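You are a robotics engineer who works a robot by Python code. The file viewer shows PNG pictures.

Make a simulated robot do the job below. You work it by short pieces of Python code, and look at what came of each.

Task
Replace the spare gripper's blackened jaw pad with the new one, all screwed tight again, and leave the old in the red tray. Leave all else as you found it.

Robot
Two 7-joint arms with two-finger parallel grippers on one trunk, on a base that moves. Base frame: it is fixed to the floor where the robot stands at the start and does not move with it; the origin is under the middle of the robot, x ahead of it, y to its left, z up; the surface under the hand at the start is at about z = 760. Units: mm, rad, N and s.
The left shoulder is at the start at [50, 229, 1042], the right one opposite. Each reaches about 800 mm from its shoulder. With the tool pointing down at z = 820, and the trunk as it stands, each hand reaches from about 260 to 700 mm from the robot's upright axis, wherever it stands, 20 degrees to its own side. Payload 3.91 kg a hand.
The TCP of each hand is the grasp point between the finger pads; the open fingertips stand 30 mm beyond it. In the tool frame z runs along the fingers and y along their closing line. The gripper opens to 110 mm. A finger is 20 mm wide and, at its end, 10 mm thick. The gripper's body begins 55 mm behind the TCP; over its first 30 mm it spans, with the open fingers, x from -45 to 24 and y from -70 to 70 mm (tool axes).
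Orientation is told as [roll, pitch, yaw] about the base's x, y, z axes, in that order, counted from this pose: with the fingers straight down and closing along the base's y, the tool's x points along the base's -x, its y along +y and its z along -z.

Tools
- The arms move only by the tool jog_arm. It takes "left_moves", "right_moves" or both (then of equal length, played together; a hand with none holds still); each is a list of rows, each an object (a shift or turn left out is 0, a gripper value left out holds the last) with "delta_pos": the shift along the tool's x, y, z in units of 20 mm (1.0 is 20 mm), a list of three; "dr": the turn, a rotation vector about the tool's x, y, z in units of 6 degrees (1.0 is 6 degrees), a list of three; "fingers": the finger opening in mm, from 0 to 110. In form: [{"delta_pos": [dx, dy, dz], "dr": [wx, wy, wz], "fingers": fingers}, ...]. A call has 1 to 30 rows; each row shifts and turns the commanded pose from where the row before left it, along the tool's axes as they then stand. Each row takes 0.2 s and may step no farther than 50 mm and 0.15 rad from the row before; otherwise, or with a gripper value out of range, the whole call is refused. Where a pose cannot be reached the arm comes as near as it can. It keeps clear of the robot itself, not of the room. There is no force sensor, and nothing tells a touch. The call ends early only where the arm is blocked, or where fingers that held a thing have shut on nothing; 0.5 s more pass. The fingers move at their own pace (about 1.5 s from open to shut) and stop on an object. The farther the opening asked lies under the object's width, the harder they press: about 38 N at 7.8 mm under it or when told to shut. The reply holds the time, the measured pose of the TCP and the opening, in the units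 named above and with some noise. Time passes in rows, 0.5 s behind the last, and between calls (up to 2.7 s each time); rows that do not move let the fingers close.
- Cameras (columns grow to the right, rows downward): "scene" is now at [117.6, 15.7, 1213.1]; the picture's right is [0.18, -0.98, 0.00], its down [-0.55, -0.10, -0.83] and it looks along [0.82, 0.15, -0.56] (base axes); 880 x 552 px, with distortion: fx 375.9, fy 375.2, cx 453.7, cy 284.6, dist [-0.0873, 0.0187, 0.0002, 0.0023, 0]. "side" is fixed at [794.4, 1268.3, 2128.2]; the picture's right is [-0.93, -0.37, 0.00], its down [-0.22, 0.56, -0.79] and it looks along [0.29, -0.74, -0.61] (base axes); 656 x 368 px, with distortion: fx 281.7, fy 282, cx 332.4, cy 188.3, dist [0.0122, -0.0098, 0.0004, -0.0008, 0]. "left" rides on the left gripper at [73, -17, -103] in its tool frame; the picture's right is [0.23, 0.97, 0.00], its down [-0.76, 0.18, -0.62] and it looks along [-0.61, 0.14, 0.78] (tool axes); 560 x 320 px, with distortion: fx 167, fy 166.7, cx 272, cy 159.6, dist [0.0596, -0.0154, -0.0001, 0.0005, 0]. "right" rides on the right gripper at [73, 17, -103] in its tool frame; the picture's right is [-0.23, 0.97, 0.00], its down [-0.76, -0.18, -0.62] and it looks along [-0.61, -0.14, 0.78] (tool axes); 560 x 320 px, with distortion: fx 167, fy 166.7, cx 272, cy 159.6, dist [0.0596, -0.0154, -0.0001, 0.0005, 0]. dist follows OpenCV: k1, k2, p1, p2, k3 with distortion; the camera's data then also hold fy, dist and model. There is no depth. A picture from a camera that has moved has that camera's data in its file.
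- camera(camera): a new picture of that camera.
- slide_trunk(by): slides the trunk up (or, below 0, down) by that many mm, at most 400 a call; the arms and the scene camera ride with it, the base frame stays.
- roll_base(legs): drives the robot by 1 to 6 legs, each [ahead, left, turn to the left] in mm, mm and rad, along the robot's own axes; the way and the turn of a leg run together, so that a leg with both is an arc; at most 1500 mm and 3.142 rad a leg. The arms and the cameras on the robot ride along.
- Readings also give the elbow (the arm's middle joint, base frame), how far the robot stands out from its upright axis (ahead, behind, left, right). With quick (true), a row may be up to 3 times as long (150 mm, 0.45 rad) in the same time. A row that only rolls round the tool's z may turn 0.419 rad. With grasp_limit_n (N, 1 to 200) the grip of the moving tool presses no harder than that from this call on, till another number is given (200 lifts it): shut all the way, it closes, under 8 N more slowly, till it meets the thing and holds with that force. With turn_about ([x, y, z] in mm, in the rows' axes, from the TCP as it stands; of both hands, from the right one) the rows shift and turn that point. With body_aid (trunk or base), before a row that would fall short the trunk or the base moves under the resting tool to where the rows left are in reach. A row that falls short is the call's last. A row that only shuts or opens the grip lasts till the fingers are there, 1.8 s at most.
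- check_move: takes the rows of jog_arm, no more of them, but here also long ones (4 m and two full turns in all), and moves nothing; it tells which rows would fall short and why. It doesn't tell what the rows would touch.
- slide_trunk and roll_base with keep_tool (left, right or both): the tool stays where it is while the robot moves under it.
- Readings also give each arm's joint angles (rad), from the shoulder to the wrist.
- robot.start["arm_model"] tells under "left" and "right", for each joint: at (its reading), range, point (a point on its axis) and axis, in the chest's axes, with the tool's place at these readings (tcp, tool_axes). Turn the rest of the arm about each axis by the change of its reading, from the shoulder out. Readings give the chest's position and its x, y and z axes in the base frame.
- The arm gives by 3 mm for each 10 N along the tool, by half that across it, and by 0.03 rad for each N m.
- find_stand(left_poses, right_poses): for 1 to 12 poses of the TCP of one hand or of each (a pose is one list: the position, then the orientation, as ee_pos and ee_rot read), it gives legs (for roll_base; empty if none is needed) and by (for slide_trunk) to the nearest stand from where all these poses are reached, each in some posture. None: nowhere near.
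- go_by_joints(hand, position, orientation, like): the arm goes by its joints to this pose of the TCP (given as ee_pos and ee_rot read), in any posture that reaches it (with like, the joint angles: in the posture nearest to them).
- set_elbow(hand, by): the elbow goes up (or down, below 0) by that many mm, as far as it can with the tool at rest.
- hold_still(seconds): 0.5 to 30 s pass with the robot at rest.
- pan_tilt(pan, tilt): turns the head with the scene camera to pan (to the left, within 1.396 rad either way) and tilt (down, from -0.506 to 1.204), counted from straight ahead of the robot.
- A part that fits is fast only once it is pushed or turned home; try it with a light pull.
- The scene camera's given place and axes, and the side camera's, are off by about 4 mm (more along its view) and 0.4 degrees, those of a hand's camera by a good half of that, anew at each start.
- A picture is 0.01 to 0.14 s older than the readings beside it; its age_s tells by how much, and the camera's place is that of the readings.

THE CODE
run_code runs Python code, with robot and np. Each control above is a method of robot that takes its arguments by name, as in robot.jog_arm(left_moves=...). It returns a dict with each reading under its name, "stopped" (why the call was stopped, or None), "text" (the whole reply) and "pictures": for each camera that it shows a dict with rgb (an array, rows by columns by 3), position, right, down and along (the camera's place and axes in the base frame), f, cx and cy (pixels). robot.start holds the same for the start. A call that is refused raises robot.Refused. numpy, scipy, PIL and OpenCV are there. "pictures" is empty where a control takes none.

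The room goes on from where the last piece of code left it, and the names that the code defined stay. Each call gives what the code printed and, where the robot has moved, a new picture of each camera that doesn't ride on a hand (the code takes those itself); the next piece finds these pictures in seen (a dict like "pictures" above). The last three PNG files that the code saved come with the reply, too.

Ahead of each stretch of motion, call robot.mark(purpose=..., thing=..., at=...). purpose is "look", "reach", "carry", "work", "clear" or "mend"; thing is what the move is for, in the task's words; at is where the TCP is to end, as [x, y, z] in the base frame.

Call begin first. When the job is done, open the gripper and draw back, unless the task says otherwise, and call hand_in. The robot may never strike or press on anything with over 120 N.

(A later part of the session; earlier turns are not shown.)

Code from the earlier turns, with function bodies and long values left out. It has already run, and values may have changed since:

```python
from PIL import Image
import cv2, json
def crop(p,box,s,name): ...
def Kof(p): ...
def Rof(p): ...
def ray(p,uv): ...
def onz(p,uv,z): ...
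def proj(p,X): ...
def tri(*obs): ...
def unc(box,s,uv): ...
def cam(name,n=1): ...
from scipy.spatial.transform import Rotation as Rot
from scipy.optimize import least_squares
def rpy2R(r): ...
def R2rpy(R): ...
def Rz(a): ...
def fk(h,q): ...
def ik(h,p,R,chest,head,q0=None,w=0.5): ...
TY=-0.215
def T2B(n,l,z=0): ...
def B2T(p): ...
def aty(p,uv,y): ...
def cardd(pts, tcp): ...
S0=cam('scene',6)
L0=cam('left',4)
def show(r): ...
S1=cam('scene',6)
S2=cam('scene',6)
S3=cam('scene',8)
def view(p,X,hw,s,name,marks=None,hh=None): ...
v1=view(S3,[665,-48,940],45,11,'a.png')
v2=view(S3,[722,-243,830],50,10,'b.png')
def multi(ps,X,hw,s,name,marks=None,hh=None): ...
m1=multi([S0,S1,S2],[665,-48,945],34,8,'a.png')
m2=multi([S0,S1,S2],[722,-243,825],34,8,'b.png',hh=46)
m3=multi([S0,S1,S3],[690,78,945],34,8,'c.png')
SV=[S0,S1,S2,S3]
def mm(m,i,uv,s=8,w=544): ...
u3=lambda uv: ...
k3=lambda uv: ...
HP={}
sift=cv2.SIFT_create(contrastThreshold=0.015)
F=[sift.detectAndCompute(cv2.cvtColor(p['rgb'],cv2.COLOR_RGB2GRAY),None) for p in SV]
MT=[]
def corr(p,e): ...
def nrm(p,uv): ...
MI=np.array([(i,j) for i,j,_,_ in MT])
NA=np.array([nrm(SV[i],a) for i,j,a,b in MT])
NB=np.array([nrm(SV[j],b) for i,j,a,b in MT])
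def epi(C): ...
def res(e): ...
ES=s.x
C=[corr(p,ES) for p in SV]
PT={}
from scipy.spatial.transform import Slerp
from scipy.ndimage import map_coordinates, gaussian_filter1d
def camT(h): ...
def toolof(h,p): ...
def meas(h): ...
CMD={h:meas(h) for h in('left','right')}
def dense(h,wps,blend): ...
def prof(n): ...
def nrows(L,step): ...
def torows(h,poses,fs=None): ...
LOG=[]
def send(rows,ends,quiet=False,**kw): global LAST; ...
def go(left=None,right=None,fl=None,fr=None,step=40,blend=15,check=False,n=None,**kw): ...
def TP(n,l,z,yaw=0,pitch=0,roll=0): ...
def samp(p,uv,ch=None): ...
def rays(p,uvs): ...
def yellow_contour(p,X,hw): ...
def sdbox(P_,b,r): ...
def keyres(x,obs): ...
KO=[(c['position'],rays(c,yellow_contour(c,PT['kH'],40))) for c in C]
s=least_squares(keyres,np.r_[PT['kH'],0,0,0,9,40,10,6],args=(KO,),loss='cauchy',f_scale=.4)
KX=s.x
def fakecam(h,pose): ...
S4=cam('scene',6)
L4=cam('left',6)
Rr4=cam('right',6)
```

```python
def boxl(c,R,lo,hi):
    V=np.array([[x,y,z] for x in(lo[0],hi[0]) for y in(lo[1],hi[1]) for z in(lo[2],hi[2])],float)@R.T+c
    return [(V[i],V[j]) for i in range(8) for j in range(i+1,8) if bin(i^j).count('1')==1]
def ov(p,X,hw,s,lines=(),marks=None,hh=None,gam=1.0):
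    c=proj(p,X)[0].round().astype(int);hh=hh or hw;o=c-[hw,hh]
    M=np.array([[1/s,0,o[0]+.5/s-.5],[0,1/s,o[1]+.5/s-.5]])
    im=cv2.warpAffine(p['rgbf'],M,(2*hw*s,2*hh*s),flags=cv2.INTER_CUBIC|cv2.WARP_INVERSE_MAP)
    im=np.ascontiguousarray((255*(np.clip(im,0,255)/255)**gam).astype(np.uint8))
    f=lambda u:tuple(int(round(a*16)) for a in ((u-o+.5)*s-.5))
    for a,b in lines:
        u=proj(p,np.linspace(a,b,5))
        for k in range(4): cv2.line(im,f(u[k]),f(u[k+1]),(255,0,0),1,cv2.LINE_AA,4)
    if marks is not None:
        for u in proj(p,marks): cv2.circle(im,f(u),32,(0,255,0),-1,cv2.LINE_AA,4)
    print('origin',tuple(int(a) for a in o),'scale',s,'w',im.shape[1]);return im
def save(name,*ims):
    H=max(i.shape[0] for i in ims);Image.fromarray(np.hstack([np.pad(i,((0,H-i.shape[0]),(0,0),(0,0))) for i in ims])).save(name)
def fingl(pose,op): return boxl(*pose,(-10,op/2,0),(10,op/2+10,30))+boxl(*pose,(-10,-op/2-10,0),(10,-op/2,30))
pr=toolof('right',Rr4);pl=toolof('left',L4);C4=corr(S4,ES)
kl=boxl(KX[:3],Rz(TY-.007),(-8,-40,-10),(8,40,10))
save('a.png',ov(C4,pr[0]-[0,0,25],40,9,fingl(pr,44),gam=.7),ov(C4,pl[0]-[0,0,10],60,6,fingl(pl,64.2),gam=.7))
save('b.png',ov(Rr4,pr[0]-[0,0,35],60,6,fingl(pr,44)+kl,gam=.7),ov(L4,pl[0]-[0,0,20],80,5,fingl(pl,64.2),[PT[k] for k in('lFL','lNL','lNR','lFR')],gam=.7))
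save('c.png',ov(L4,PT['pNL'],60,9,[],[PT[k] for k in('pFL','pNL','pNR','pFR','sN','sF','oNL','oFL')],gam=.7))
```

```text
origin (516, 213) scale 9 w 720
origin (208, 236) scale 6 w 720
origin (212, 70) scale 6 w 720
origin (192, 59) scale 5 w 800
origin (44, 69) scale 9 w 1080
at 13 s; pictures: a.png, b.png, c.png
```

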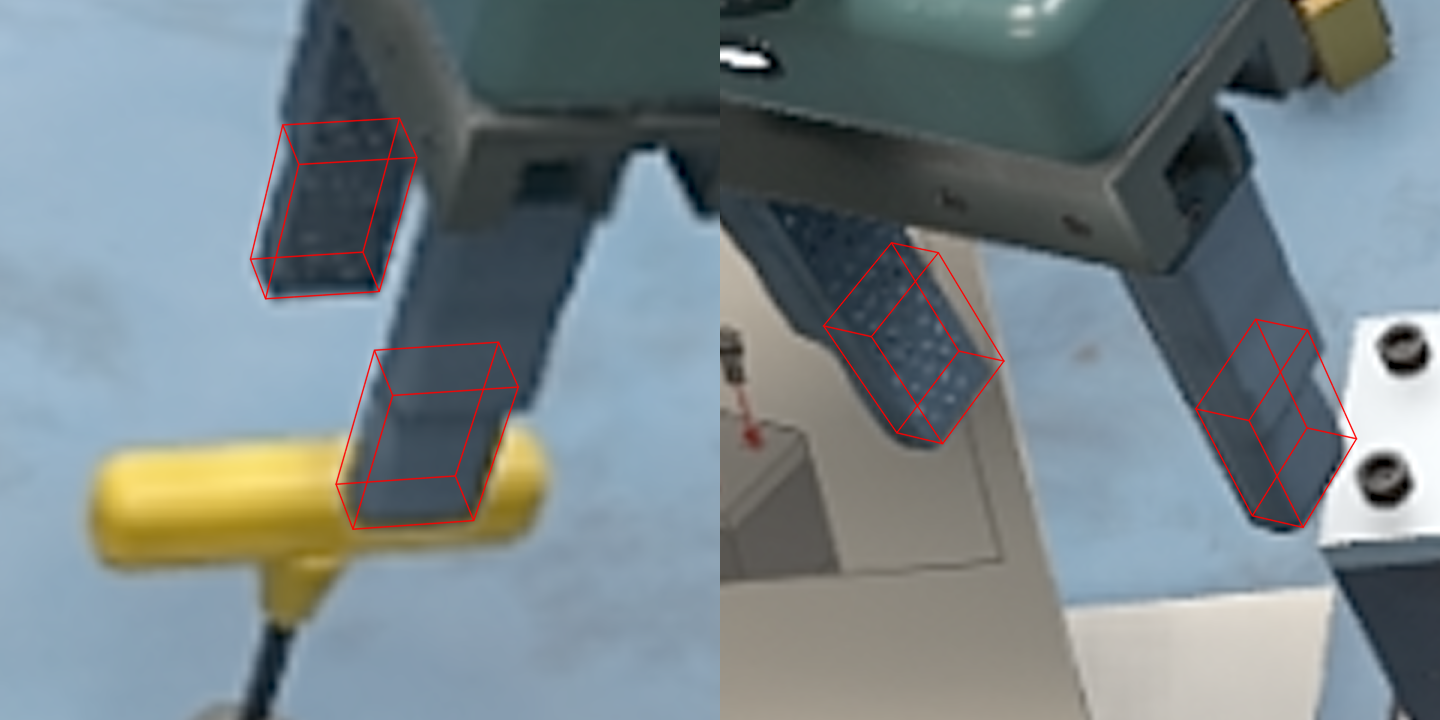

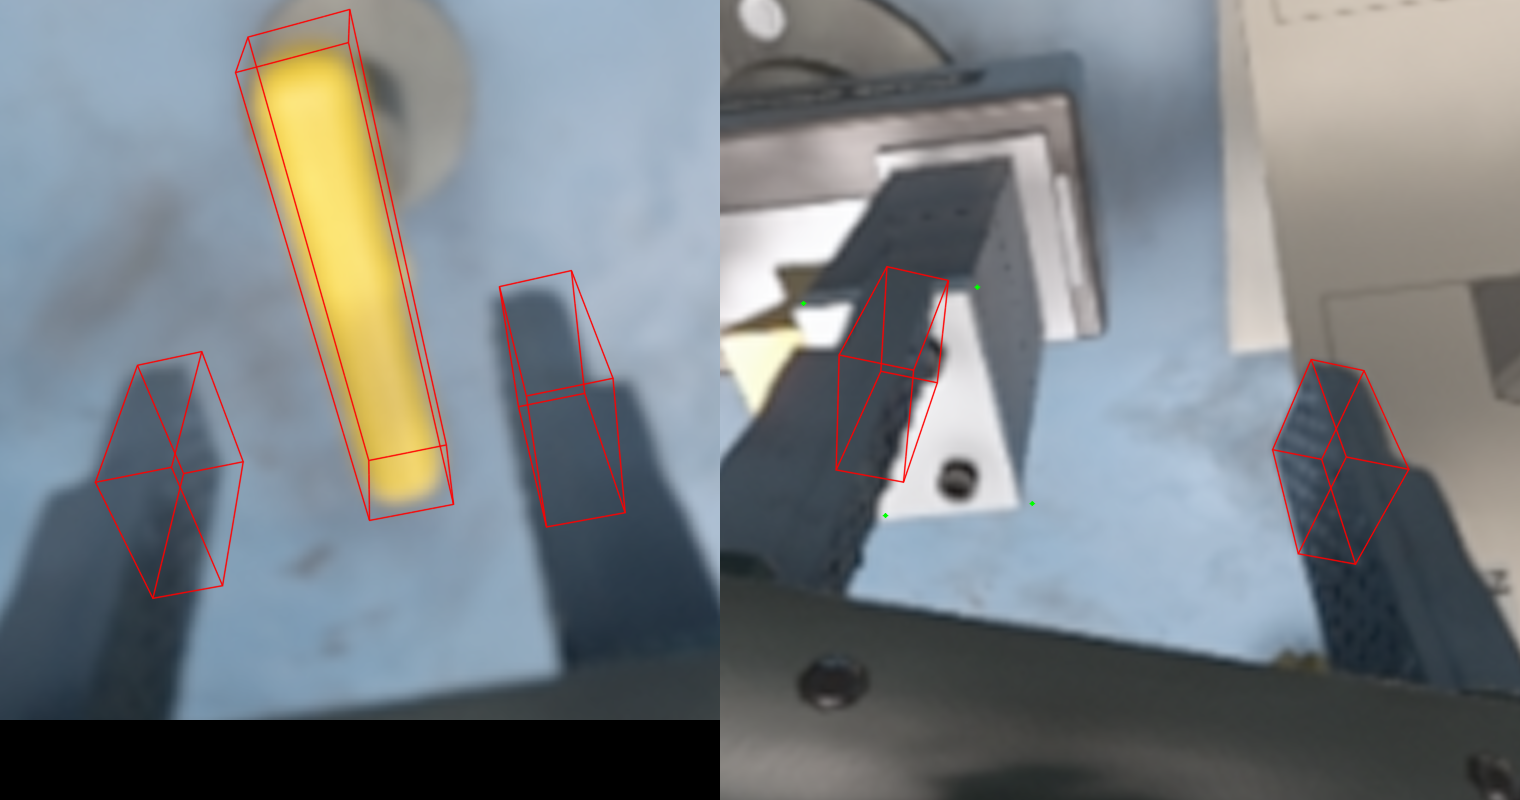

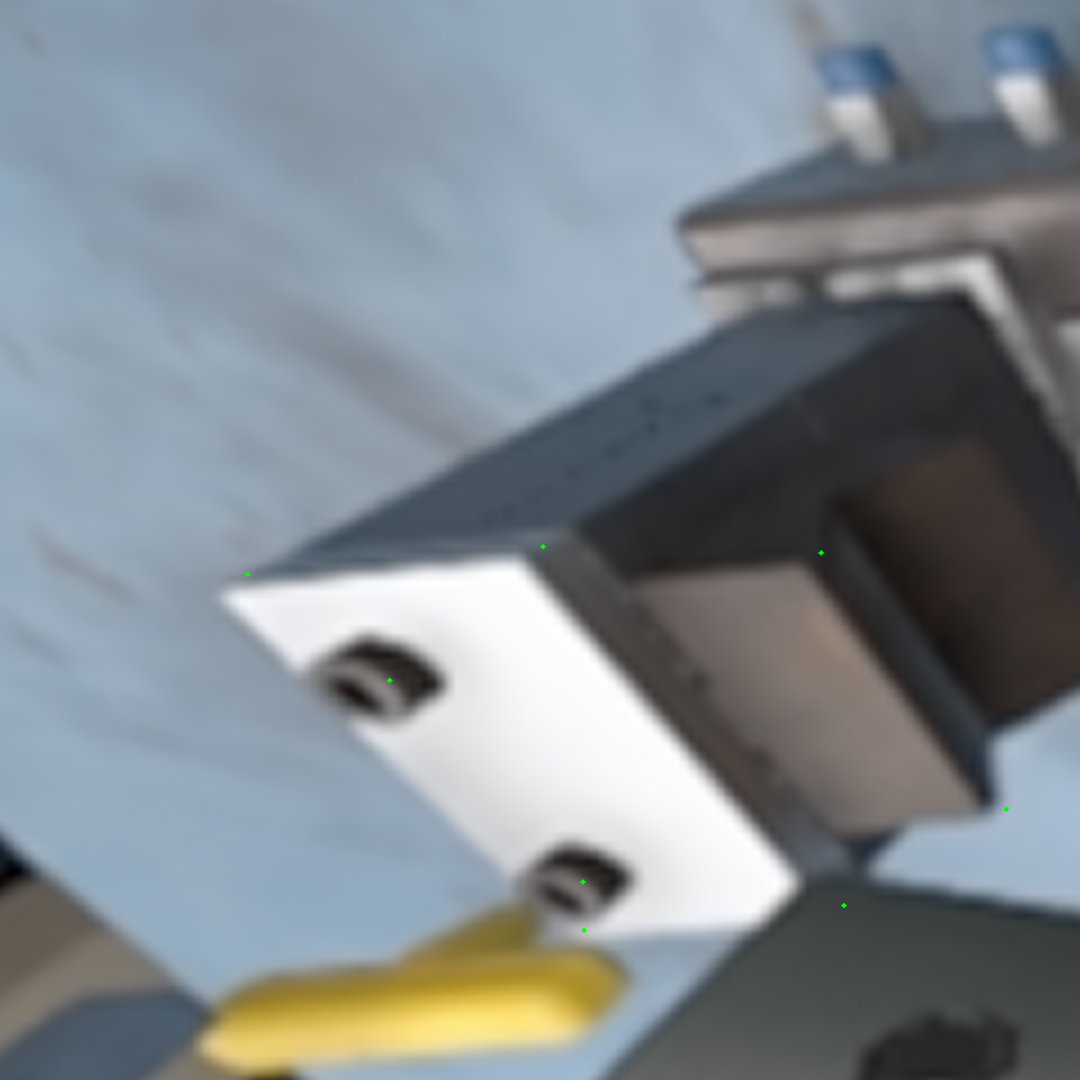

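```python
def grip(h,f,**kw):
    return send({h:[{'fingers':float(f)}]},{h:CMD[h]},**kw)
CMD['right']=meas('right');CMD['left']=meas('left')
r=go(right=[TP(753.3,-83.8,886,-90.4)],step=22)
r=grip('right',0)
S5=cam('scene',6);Rr5=cam('right',6);C5=corr(S5,ES);pr5=toolof('right',Rr5)
save('a.png',ov(C5,pr5[0]-[0,0,45],50,8,fingl(pr5,16),gam=.7),ov(Rr5,pr5[0]-[0,0,35],60,6,fingl(pr5,16)+kl,gam=.7))
```

```text
right T [753.99 -83.08 887.66] err [0.69 0.72 1.66] rerr(mrad) [6.55 2.15 6.35] yaw -90.0 open 43.8 q [1.679, 0.141, -2.016, 1.19, -1.292, 1.216, -0.953] elbow [ 512. -233. 1177.] chest z 1151.4 t 14.5
right T [754.08 -82.99 887.48] err [0.78 0.81 1.48] rerr(mrad) [6.18 1.91 6.25] yaw -90.0 open 15.7 q [1.679, 0.141, -2.016, 1.19, -1.293, 1.216, -0.953] elbow [ 512. -233. 1177.] chest z 1151.4 t 15.2
origin (496, 232) scale 8 w 800
origin (212, 70) scale 6 w 720
at 15 s; pictures: scene, side, a.png
```

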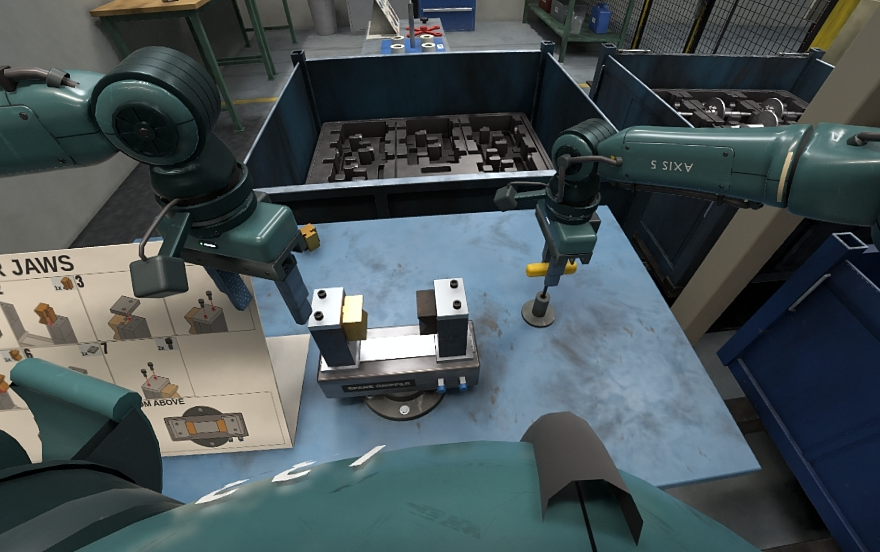

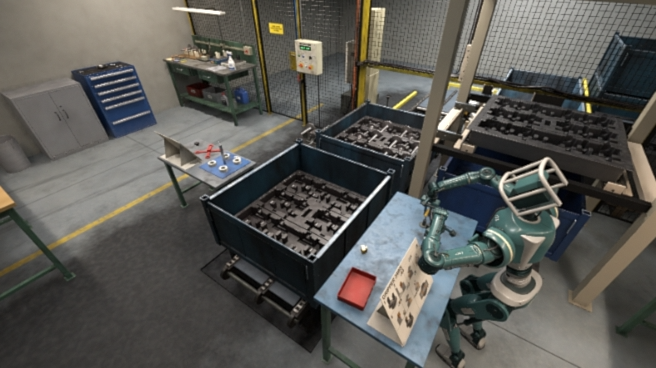

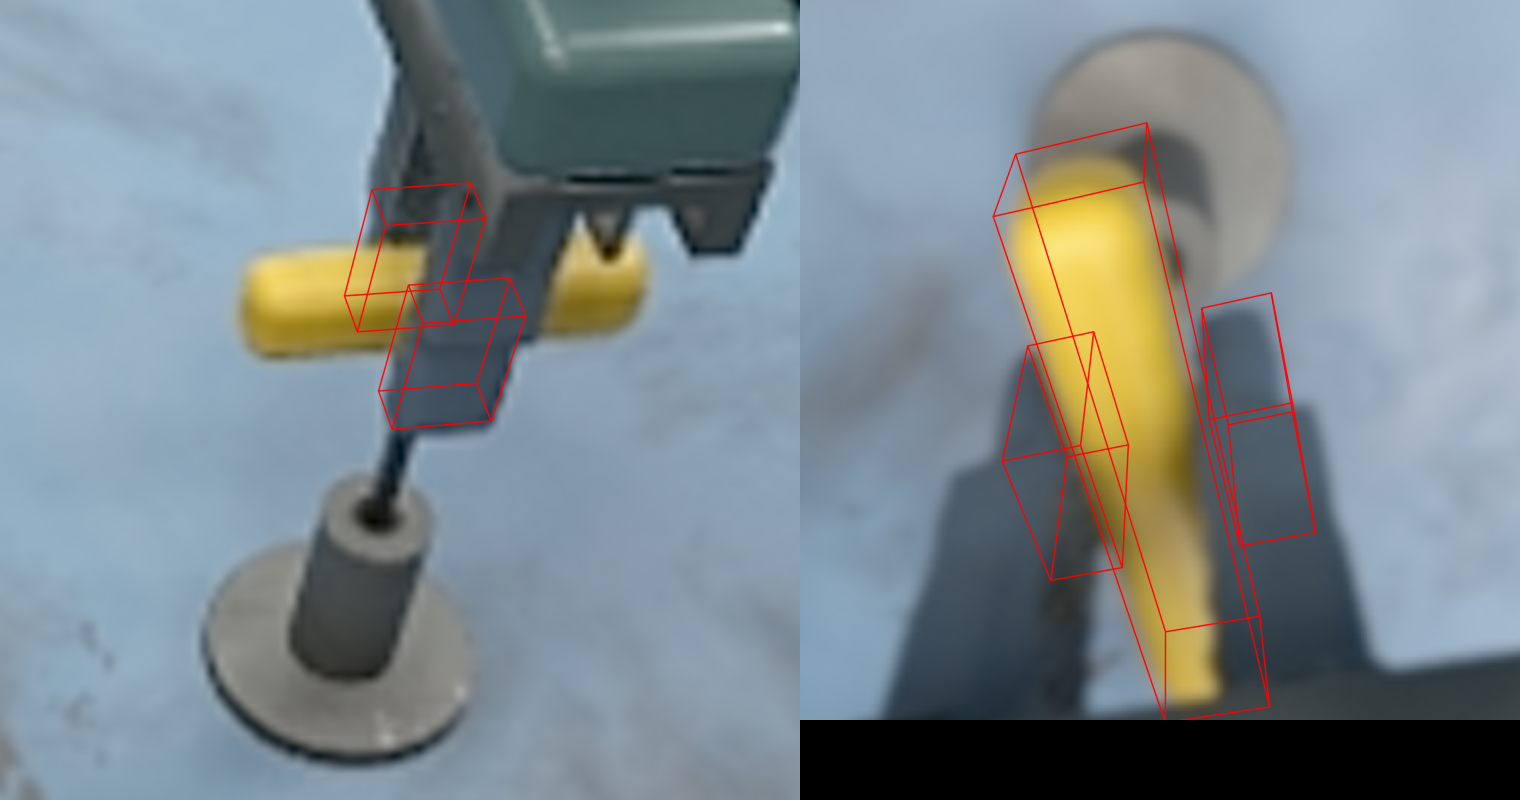

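```python
def rebase(h,a=.5):
    m=meas(h);p,R=CMD[h];CMD[h]=(p+a*(m[0]-p),Rot.from_rotvec(a*Rot.from_matrix(m[1]@R.T).as_rotvec()).as_matrix()@R)
KEYHOME=meas('right')
rebase('right',.6)
robot.mark(purpose='carry',thing='hex key to the near screw',at=[float(x) for x in T2B(638,77.4,1098)])
w=[TP(753.8,-83.3,950,-100),TP(753.8,-83.3,1020,-135),TP(725,-40,1090,-195),TP(638,77.4,1098,-265)]
go(right=w,step=47,check=True)
r=go(right=w,step=47,blend=25)
def snap(n=5,right=False):
    global Sx,Lx,Rx,Cx,px
    Sx=cam('scene',n);Lx=cam('left',n);Rx=cam('right',n if right else 1);Cx=corr(Sx,ES);px=toolof('right',Rx);return Cx,Lx,Rx,px
o6=snap(right=True)
ax=[px[0]+px[1]@[0,0,z] for z in(60,100,110,120,130)]
print(B2T(px[0]))
save('a.png',ov(Cx,PT['sN']+[0,0,35],45,9,[],ax,gam=.7),ov(Lx,PT['sN']+[0,0,25],50,8,[],ax,gam=.7))
crop(Rx,(0,0,560,320),2.4,'b.png')
```

```text
24 every row is in reach
right T [ 636.71   79.13 1099.19] err [-1.29  1.73  1.19] rerr(mrad) [ 0.65  5.1  -0.94] yaw 94.9 open 15.7 q [2.471, -0.115, -2.114, 1.543, -0.548, 1.189, 2.297] elbow [ 435. -121. 1386.] chest z 1151.3 t 20.5
[ 636.71   79.13 1099.19]
origin (412, 238) scale 9 w 810
origin (14, 109) scale 8 w 800
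at 20 s; pictures: scene, side, a.png, b.png
```

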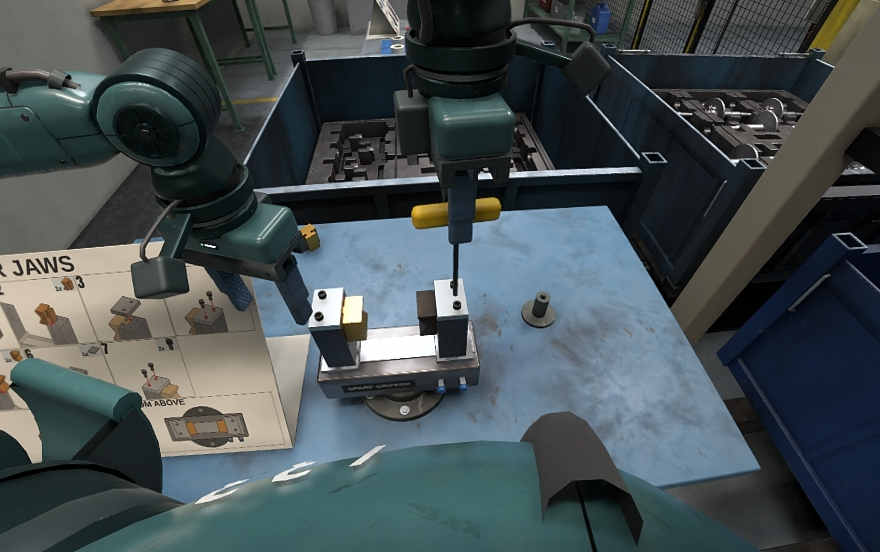

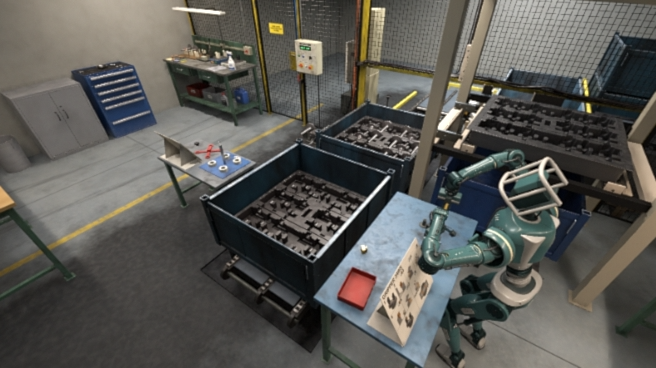

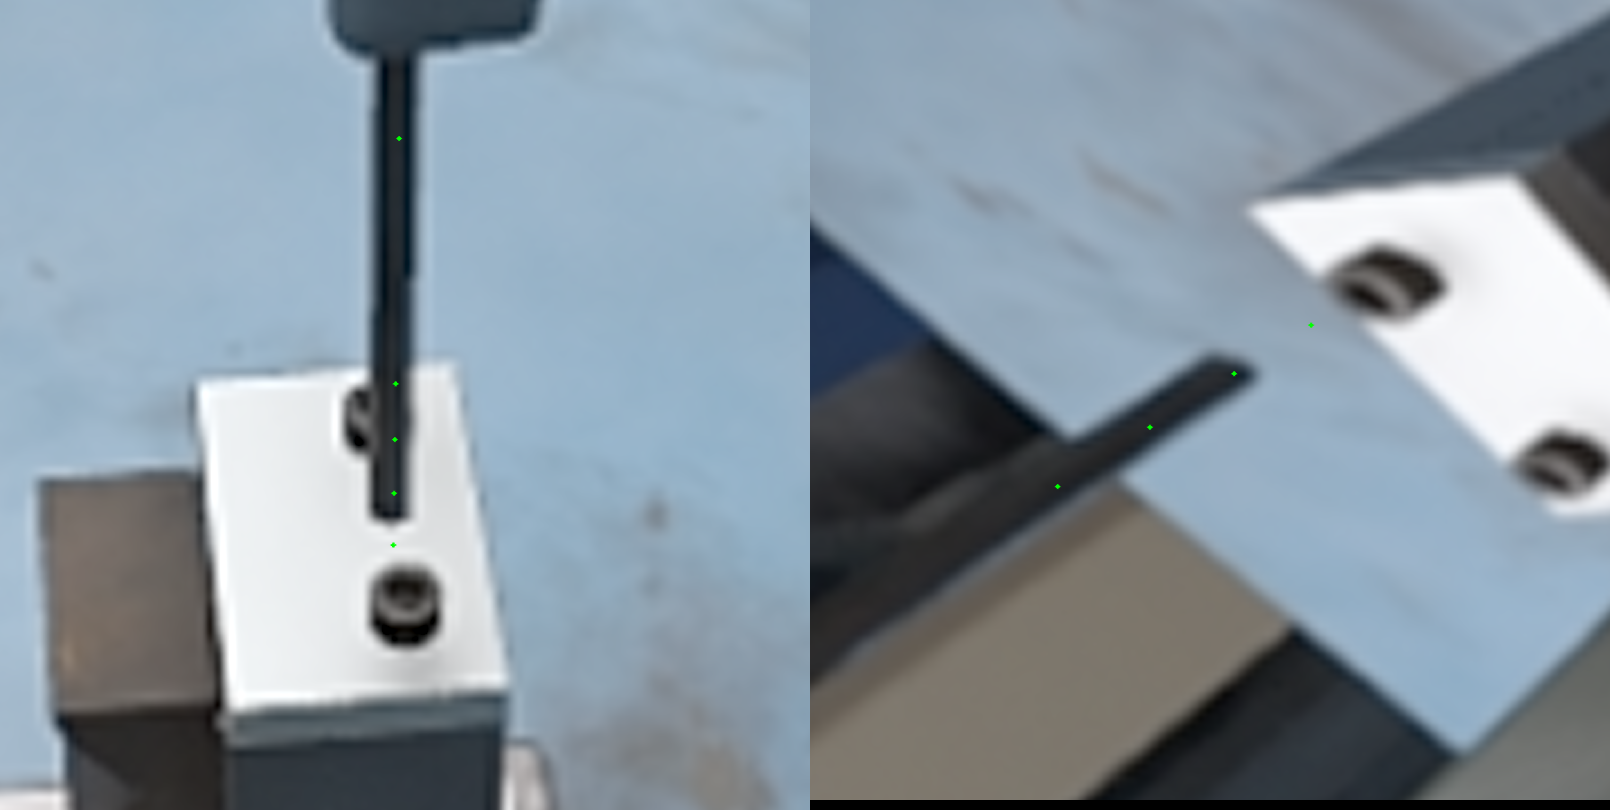

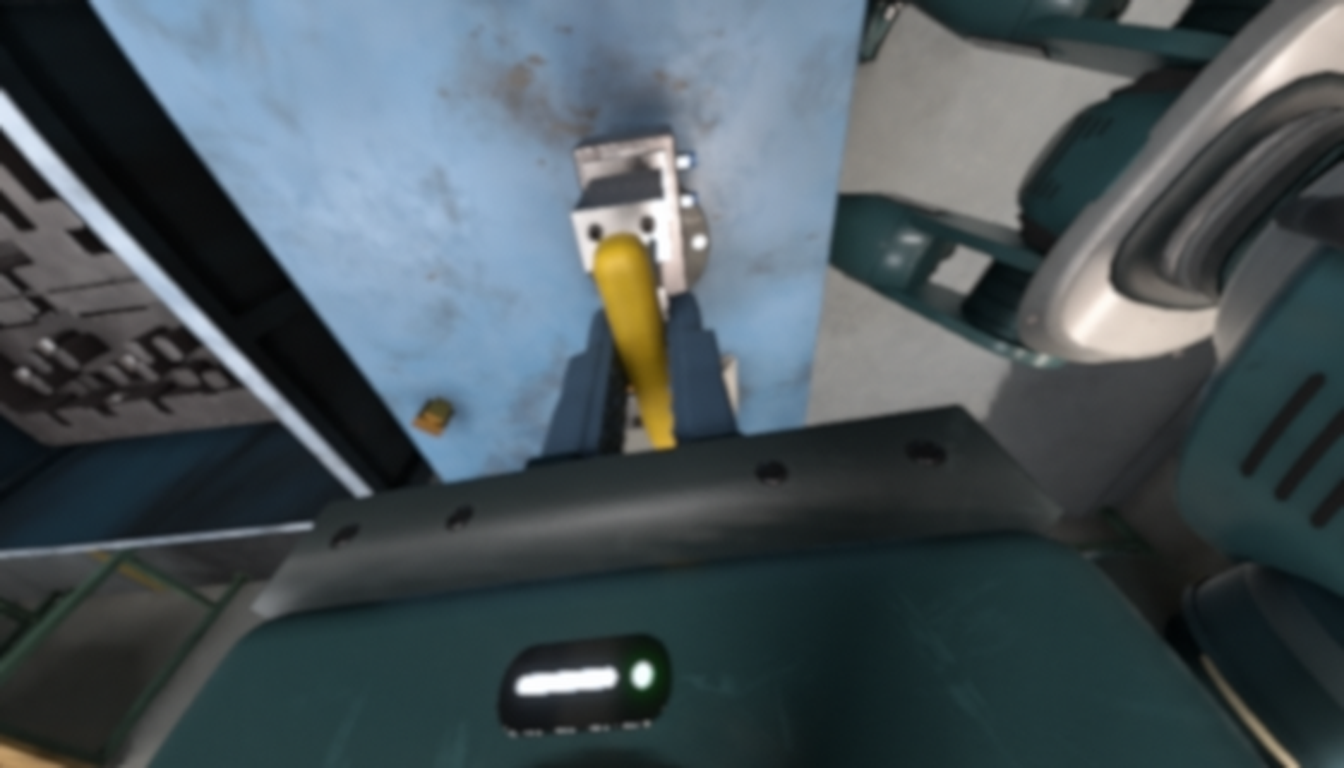

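```python
c9=lambda uv:unc((44,69),9,uv); b5=lambda uv:unc((192,59),5,(uv[0]-720,uv[1]))
LO={'pNR':c9((214,592)),'pNL':c9((522,559)),'sN':c9((357,693)),'sF':c9((556,893)),'pFR':c9((560,941)),'oNL':c9((805,563)),'oFL':c9((990,815)),'lNL':b5((968,292)),'lFL':b5((1021,506)),'lNR':b5((792,308))}
def resL(e):
    c=corr(L4,e);return np.concatenate([(proj(c,PT[k])[0]-uv)/.4 for k,uv in LO.items()]+[e[:3]/1.8,e[3:]/.003])
s=least_squares(resL,np.zeros(6),x_scale=[1,1,1,.002,.002,.002]);EL=s.x;print(EL[:3],EL[3:]*1000,s.fun*.4)
CL=corr(Lx,EL)
tip,e=tri((Cx,unc((412,238),9,(390,508))),(CL,unc((14,109),8,(1235-810,365))));print('tip',B2T(tip),e,px[1].T@(tip-px[0]))
sk,e=tri((Cx,unc((412,238),9,(406,594))),(CL,unc((14,109),8,(1371-810,294))));print('socket',B2T(sk),e)
print(B2T(meas('left')[0]),B2T(pl[0]),Cx['position']-C[3]['position'])
def circ(c,r,n=24,R=np.eye(3),a0=0):
    a=np.linspace(0,2*np.pi,n+1)+a0;V=np.c_[r*np.cos(a),r*np.sin(a),0*a]@R.T+c;return [(V[i],V[i+1]) for i in range(n)]
ln=circ(sk,5)+circ(sk-[0,0,6],5)+circ(tip,2.8)
save('a.png',ov(Cx,PT['sN']+[0,0,8],18,20,ln,gam=.6),ov(CL,PT['sN']+[0,0,8],20,18,ln,gam=.6))
save('b.png',*[ov(c,PT[k],8,24,gam=.5) for c in(C[2],C[3]) for k in('sN','sF')])
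```

```text
[ 1.15 -0.98  0.23] [-0.36 -4.01 -2.61] [ 0.49 -0.64 -0.61 -0.14  0.58 -0.08  0.32  0.09  0.08  0.12 -0.78 -0.02 -0.37  0.45 -0.2  -0.04  0.52  0.32  0.09  0.05  0.26 -0.22  0.05 -0.05
 -0.53 -0.35]
tip [635.87  79.68 976.02] [np.float64(0.37247938028143635), np.float64(0.3724793802812639)] [ -0.49   0.17 123.18]
socket [637.85  77.22 956.66] [np.float64(0.018728826245928972), np.float64(0.018728826245896633)]
[ 634.04  275.9  1008.91] [ 633.79  275.97 1008.86] [ 0.2 -0.1  0.3]
origin (439, 281) scale 20 w 720
origin (57, 130) scale 18 w 720
origin (426, 417) scale 24 w 384
origin (422, 395) scale 24 w 384
origin (449, 295) scale 24 w 384
origin (445, 275) scale 24 w 384
at 20 s; pictures: a.png, b.png
```

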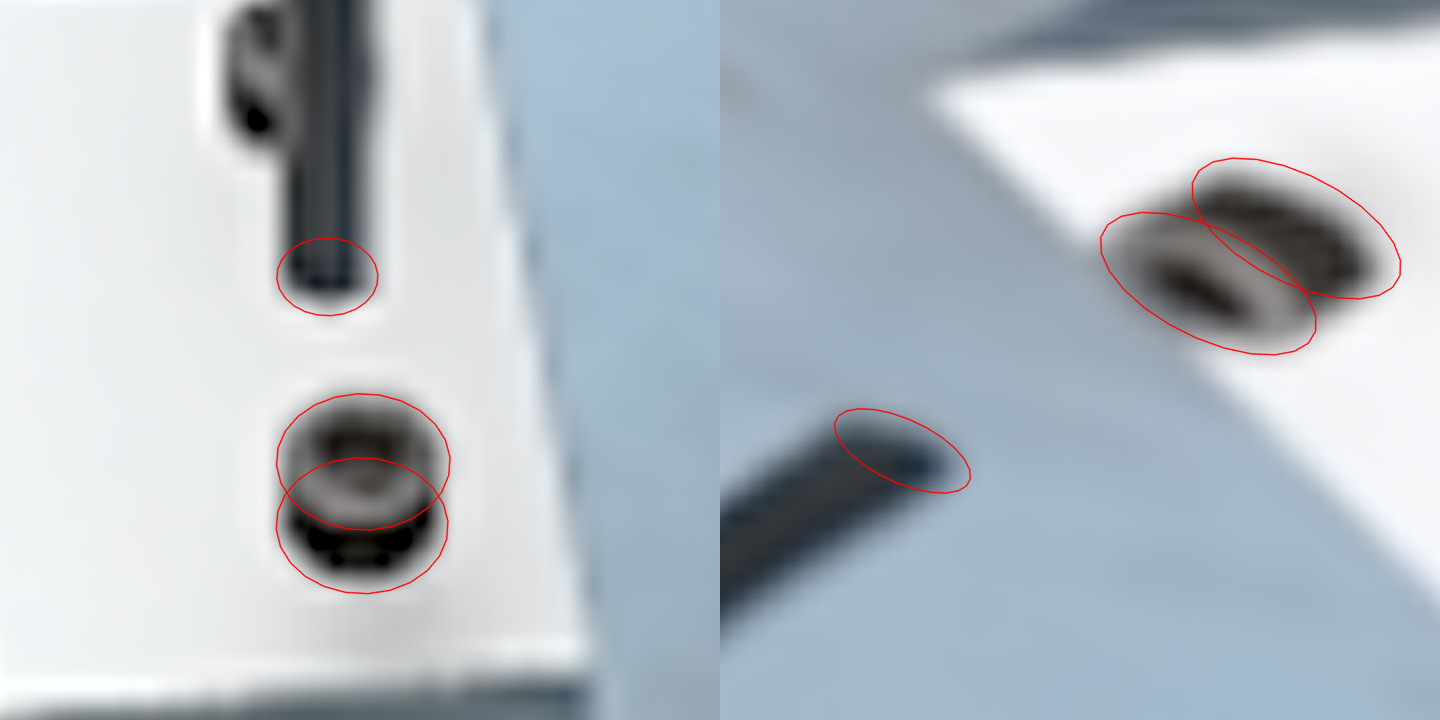

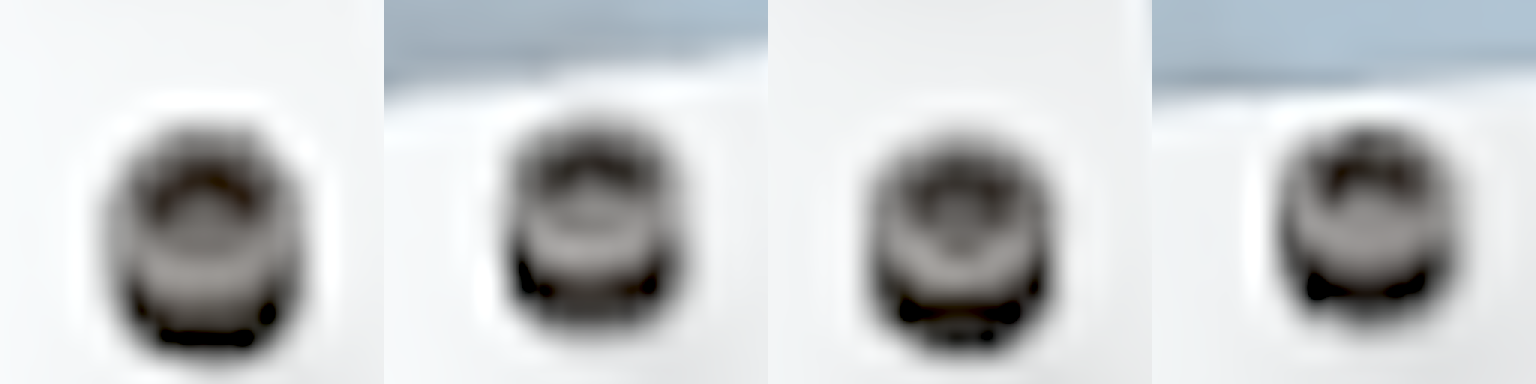

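```python
TIP=np.array([-0.4,0.1,122.6]);SN=np.array([637.85,77.25,956.9]);SF=np.array([669.5,77.35,956.9])
def tipT(pose=None):
    p,R=pose or meas('right');return B2T(p+R@TIP)
def shift(h,d,step=8,yaw=0,**kw):
    p,R=CMD[h];return go(**{h:[(p+T2B(*d),Rz(np.radians(yaw))@R)]},step=step,**kw)
def look(X,name='a.png',extra=(),n=4,hw=18):
    global CL
    snap(n);CL=corr(Lx,EL);t=px[0]+px[1]@TIP;print('tip',B2T(t),'cmd',tipT(CMD['right']))
    s=360//hw
    save(name,ov(Cx,T2B(*X),hw,s,extra,[t],gam=.6),ov(CL,T2B(*X),hw,s,extra,[t],gam=.6))
robot.mark(purpose='work',thing='near screw: seat the hex key and unscrew',at=[float(x) for x in T2B(638,77.3,1076)])
r=shift('right',SN+[0,0,2.5]-tipT(),step=10)
look(SN)
```

```text
right T [ 638.82   76.52 1080.26] err [-1.08  1.47 -0.54] rerr(mrad) [-1.5   2.55  1.83] yaw 95.1 open 15.7 q [2.45, -0.119, -2.135, 1.569, -0.567, 1.141, 2.302] elbow [ 444. -121. 1385.] chest z 1151.3 t 21.4
tip [638.38  76.73 957.66] cmd [639.77  75.44 958.2 ]
origin (439, 285) scale 20 w 720
origin (66, 127) scale 20 w 720
at 21 s; pictures: scene, side, a.png
```

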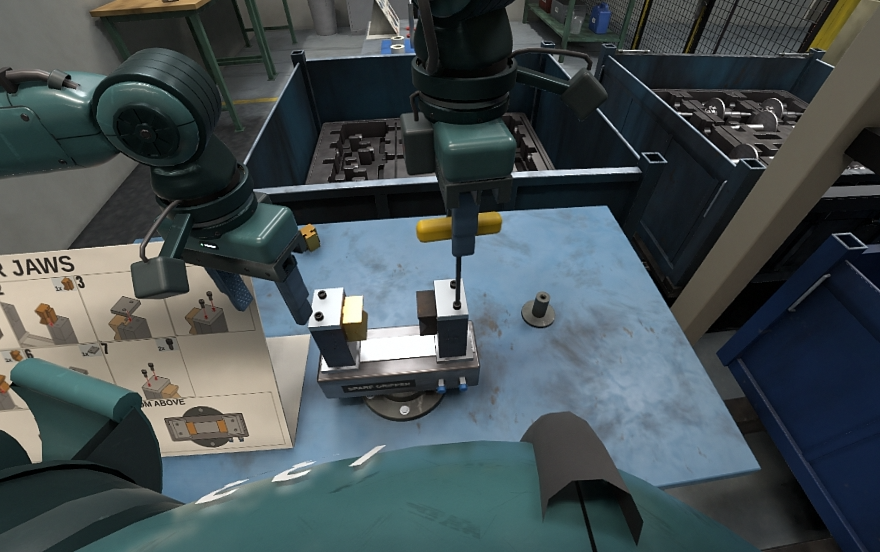

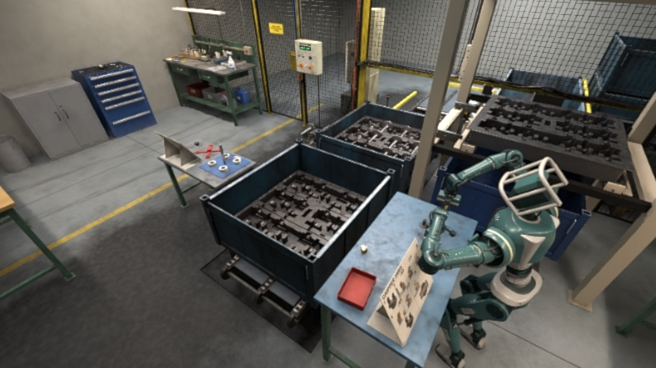

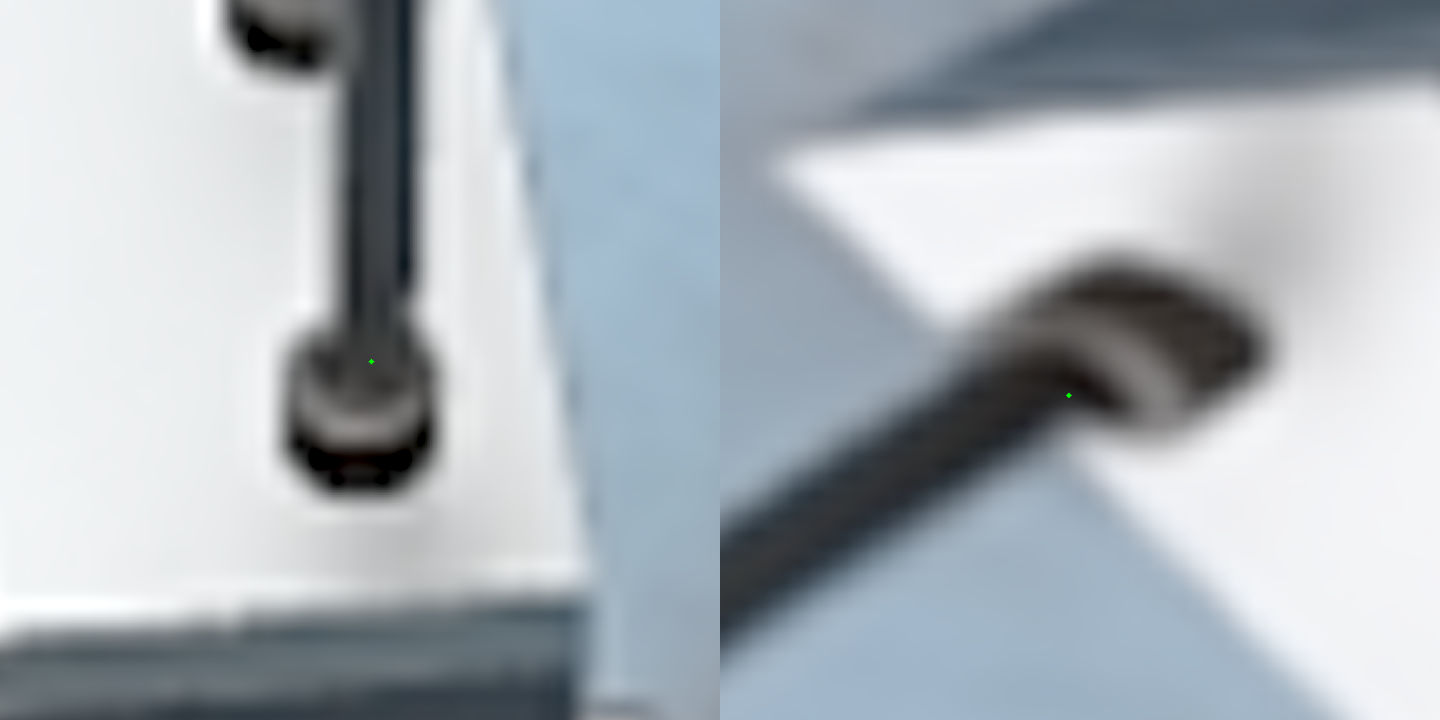

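```python
def shaftoff(c,pose,z0,z1,hw=5.5):
    # offset of the dark shaft from the predicted one, across the view
    offs=[];g=c['rgbf'].mean(2)
    for z in np.linspace(z0,z1,12):
        X=pose[0]+pose[1]@(TIP-[0,0,z]);v=X-c['position'];u=np.cross(v,pose[1][:,2]);u/=np.linalg.norm(u)
        t=np.linspace(-hw,hw,111);I=samp(c,proj(c,X+t[:,None]*u),g);k=30+np.argmin(gaussian_filter1d(I,8)[30:81]);lo=np.median(I[max(k-12,0):k+12])
        a=k;th=(lo+I[:12].mean())/2
        while a>0 and I[a]<th:a-=1
        b=k;th=(lo+I[-12:].mean())/2
        while b<110 and I[b]<th:b+=1
        offs.append(((t[a]+t[b])/2,t[b]-t[a]))
    return np.median(offs,0),B2T(u)[:2]
def vistip():
    (a,wa),ua=shaftoff(Cx,px,48,68);(b,wb),ub=shaftoff(CL,px,8,18)
    d=np.linalg.solve([ua,ub],[a,b]);print('visual offset',d,'widths %.1f %.1f'%(wa,wb),'vis tip',tipT(px)+np.r_[d,0]);return d
vistip()
p,R=CMD['right']
r=go(right=[(p+T2B(0,0.7,0),R),(p+T2B(0,0.7,-5.5),R)],step=2,blend=0)
look(SN);vistip()
```

```text
visual offset [-0.92 -0.33] widths 5.2 4.8 vis tip [637.46  76.39 957.66]
right T [ 638.85   77.48 1075.72] err [-1.05  1.73  0.42] rerr(mrad) [-2.14  1.58  2.59] yaw 95.1 open 15.7 q [2.445, -0.126, -2.138, 1.571, -0.571, 1.131, 2.306] elbow [ 442. -121. 1378.] chest z 1151.4 t 22.7
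tip [638.52  77.61 953.12] cmd [639.77  76.14 952.7 ]
origin (439, 285) scale 20 w 720
origin (66, 128) scale 20 w 720
visual offset [-0.73 -0.46] widths 5.1 4.9 vis tip [637.79  77.15 953.12]
at 23 s; pictures: scene, side, a.png
```

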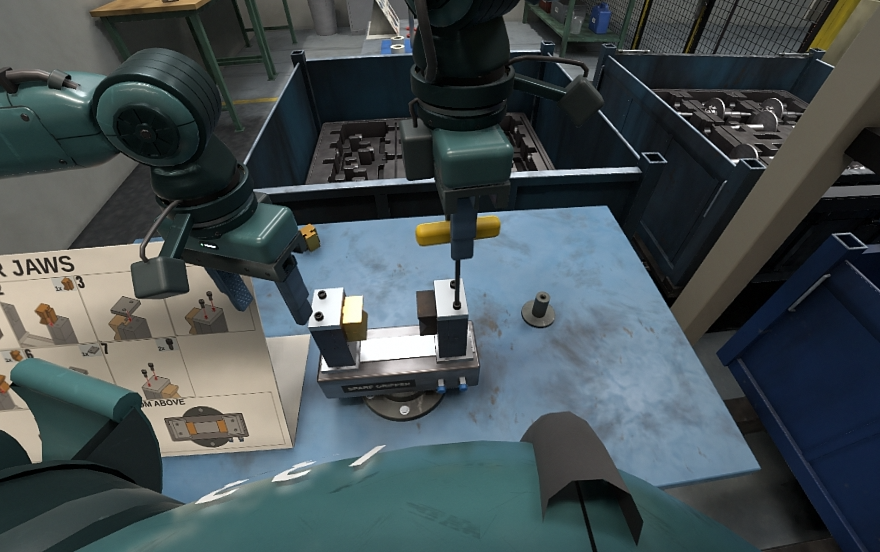

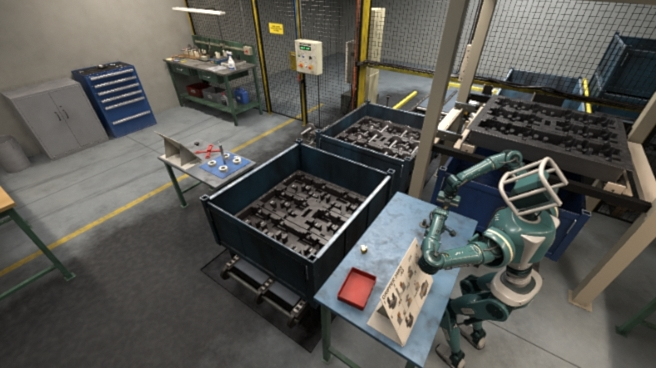

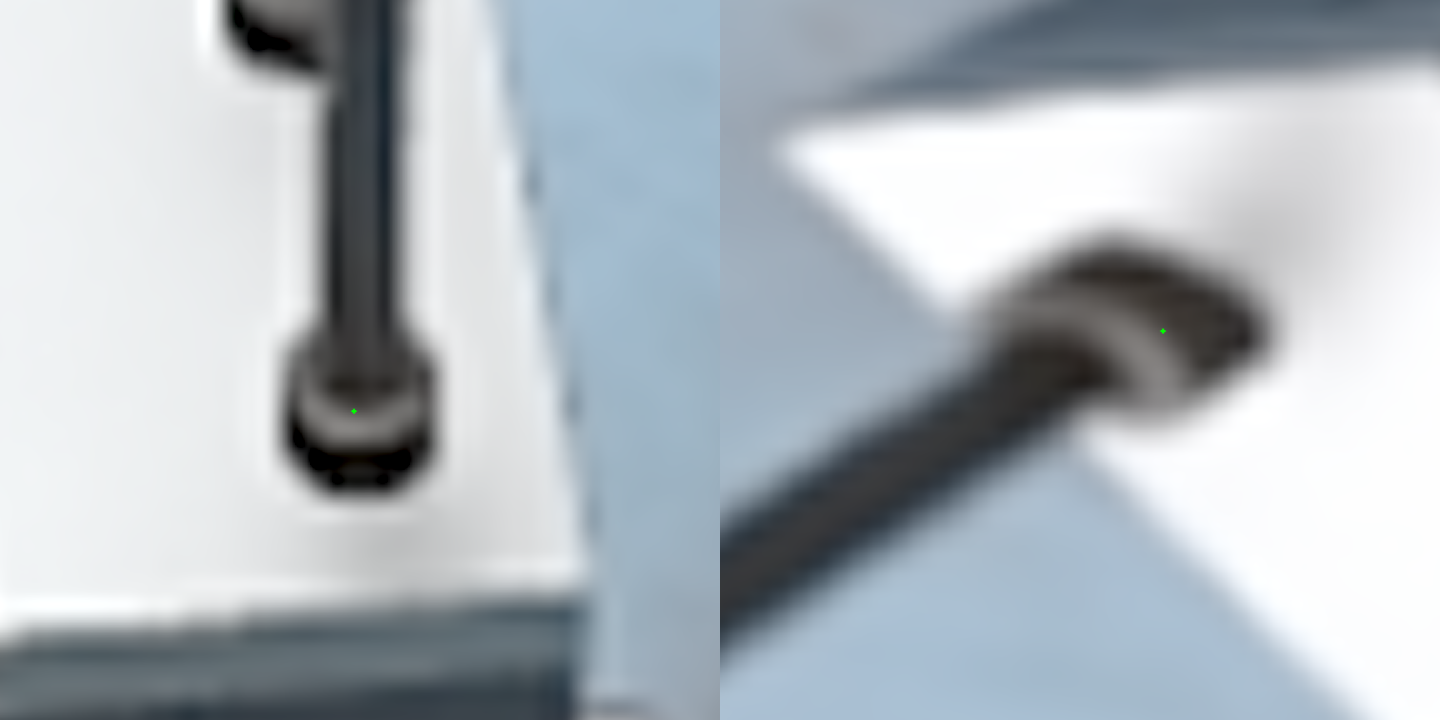

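```python
def roll(deg,step=22,h='right',check=False,**kw):
    # deg>0: anticlockwise seen from above
    n=nrows(abs(deg),step);d=np.diff(np.r_[0,prof(n)])*deg
    rows=[{'dr':[0.,0.,float(-x/6)]} for x in d];p,R=CMD[h]
    if check: print(robot.check_move(**{h+'_moves':rows})['text']);return
    return send({h:rows},{h:(p,R@Rz(-np.radians(deg)))},**kw)
roll(360,check=True)
r=roll(60,step=10)
look(SN);vistip()
```

```text
right hand would fall short: row 16, 17, 18 (row 16: joint 7 at its end (1 is at the shoulder); short by 3.0 mm and 0.07 rad; another posture of the arm reaches the last pose; with body_aid the robot looks for a place from which the rows are in reach)
right T [ 639.84   77.83 1075.82] err [-0.06  2.08  0.51] rerr(mrad) [ 3.03  1.26 -3.5 ] yaw 154.8 open 15.7 q [2.274, -0.035, -1.953, 1.573, -0.822, 1.255, 1.424] elbow [ 466. -158. 1347.] chest z 1151.3 t 24.5
tip [639.28  78.28 953.22] cmd [639.5   75.83 952.7 ]
origin (439, 285) scale 20 w 720
origin (65, 127) scale 20 w 720
visual offset [-1.45 -0.97] widths 4.9 4.8 vis tip [637.84  77.31 953.22]
at 24 s; pictures: scene, side, a.png
```

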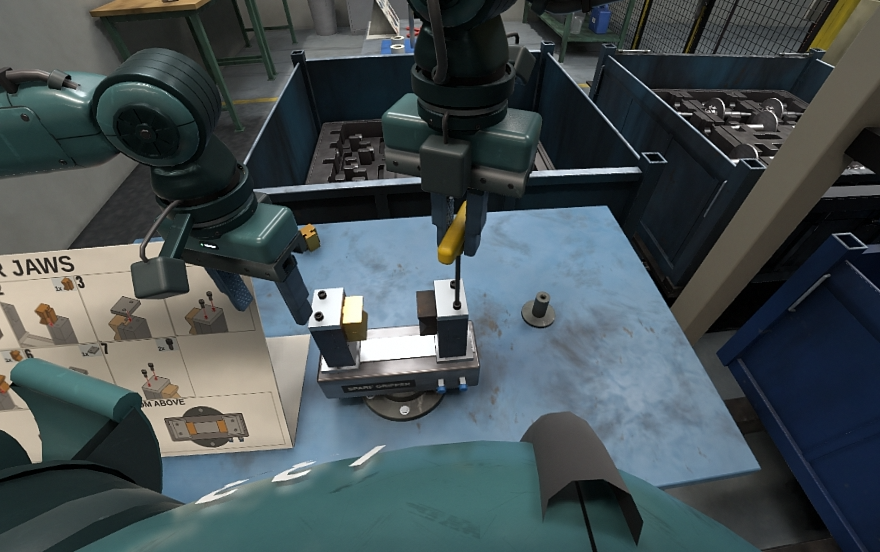

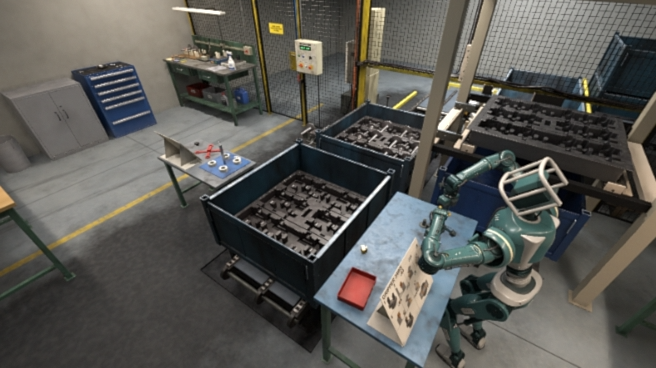

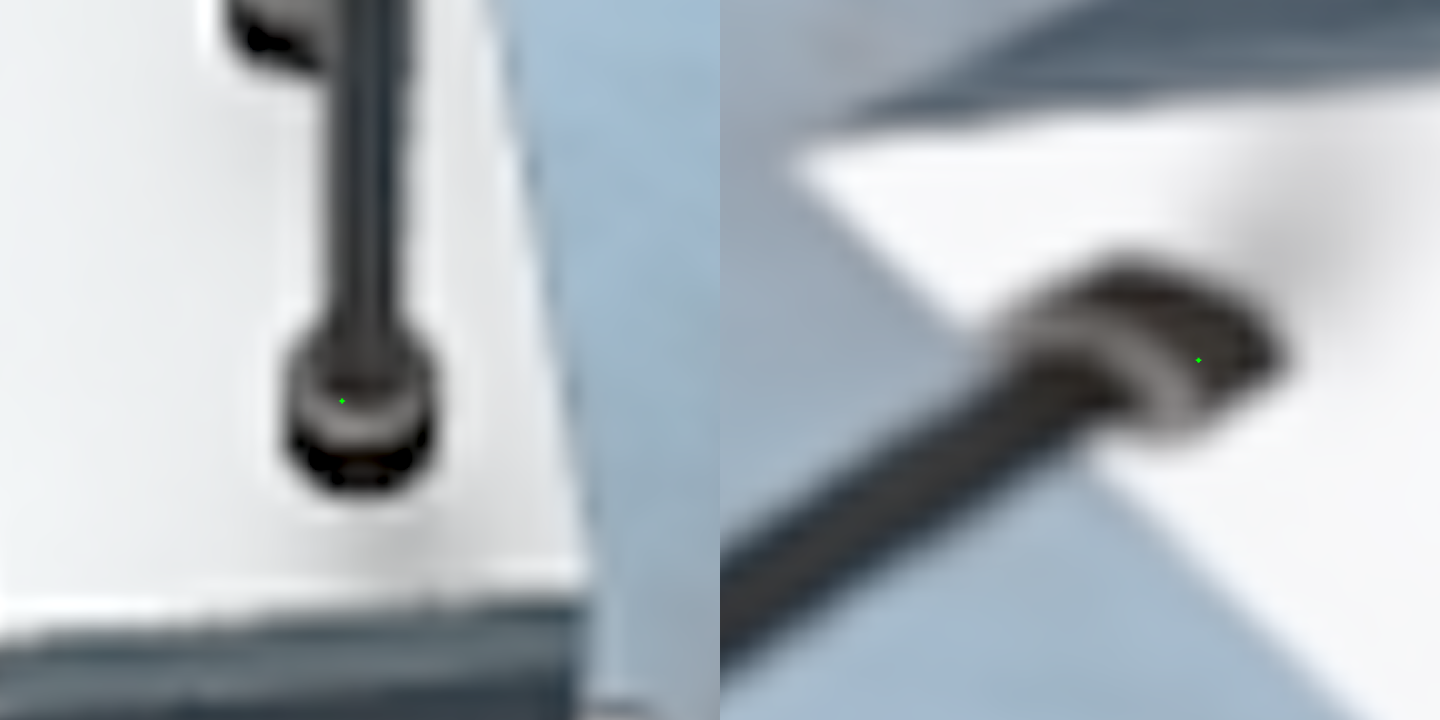

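```python
CAL=[]
def rec():
    d=vistip();CAL.append((px,tipT(px)+np.r_[d,0]))
CAL.append((LOG[-2][3],np.array([637.79,77.15,953.12])));rec()
r=roll(240,step=22)
look(SN,extra=circ(T2B(*SN),5));rec()
```

```text
visual offset [-1.45 -0.97] widths 4.9 4.8 vis tip [637.84  77.31 953.22]
right T [ 639.72   77.54 1076.96] err [-0.18  1.79  1.66] rerr(mrad) [0.09 3.47 0.12] yaw 35.0 open 15.7 q [1.833, 0.03, -1.478, 1.569, -1.306, 1.667, -2.545] elbow [ 515. -194. 1232.] chest z 1150.5 t 27.4
tip [639.57  77.86 954.36] cmd [640.17  76.06 952.7 ]
origin (439, 285) scale 20 w 720
origin (66, 127) scale 20 w 720
visual offset [-1.78 -0.4 ] widths 5.1 4.7 vis tip [637.79  77.46 954.36]
at 27 s; pictures: scene, side, a.png
```

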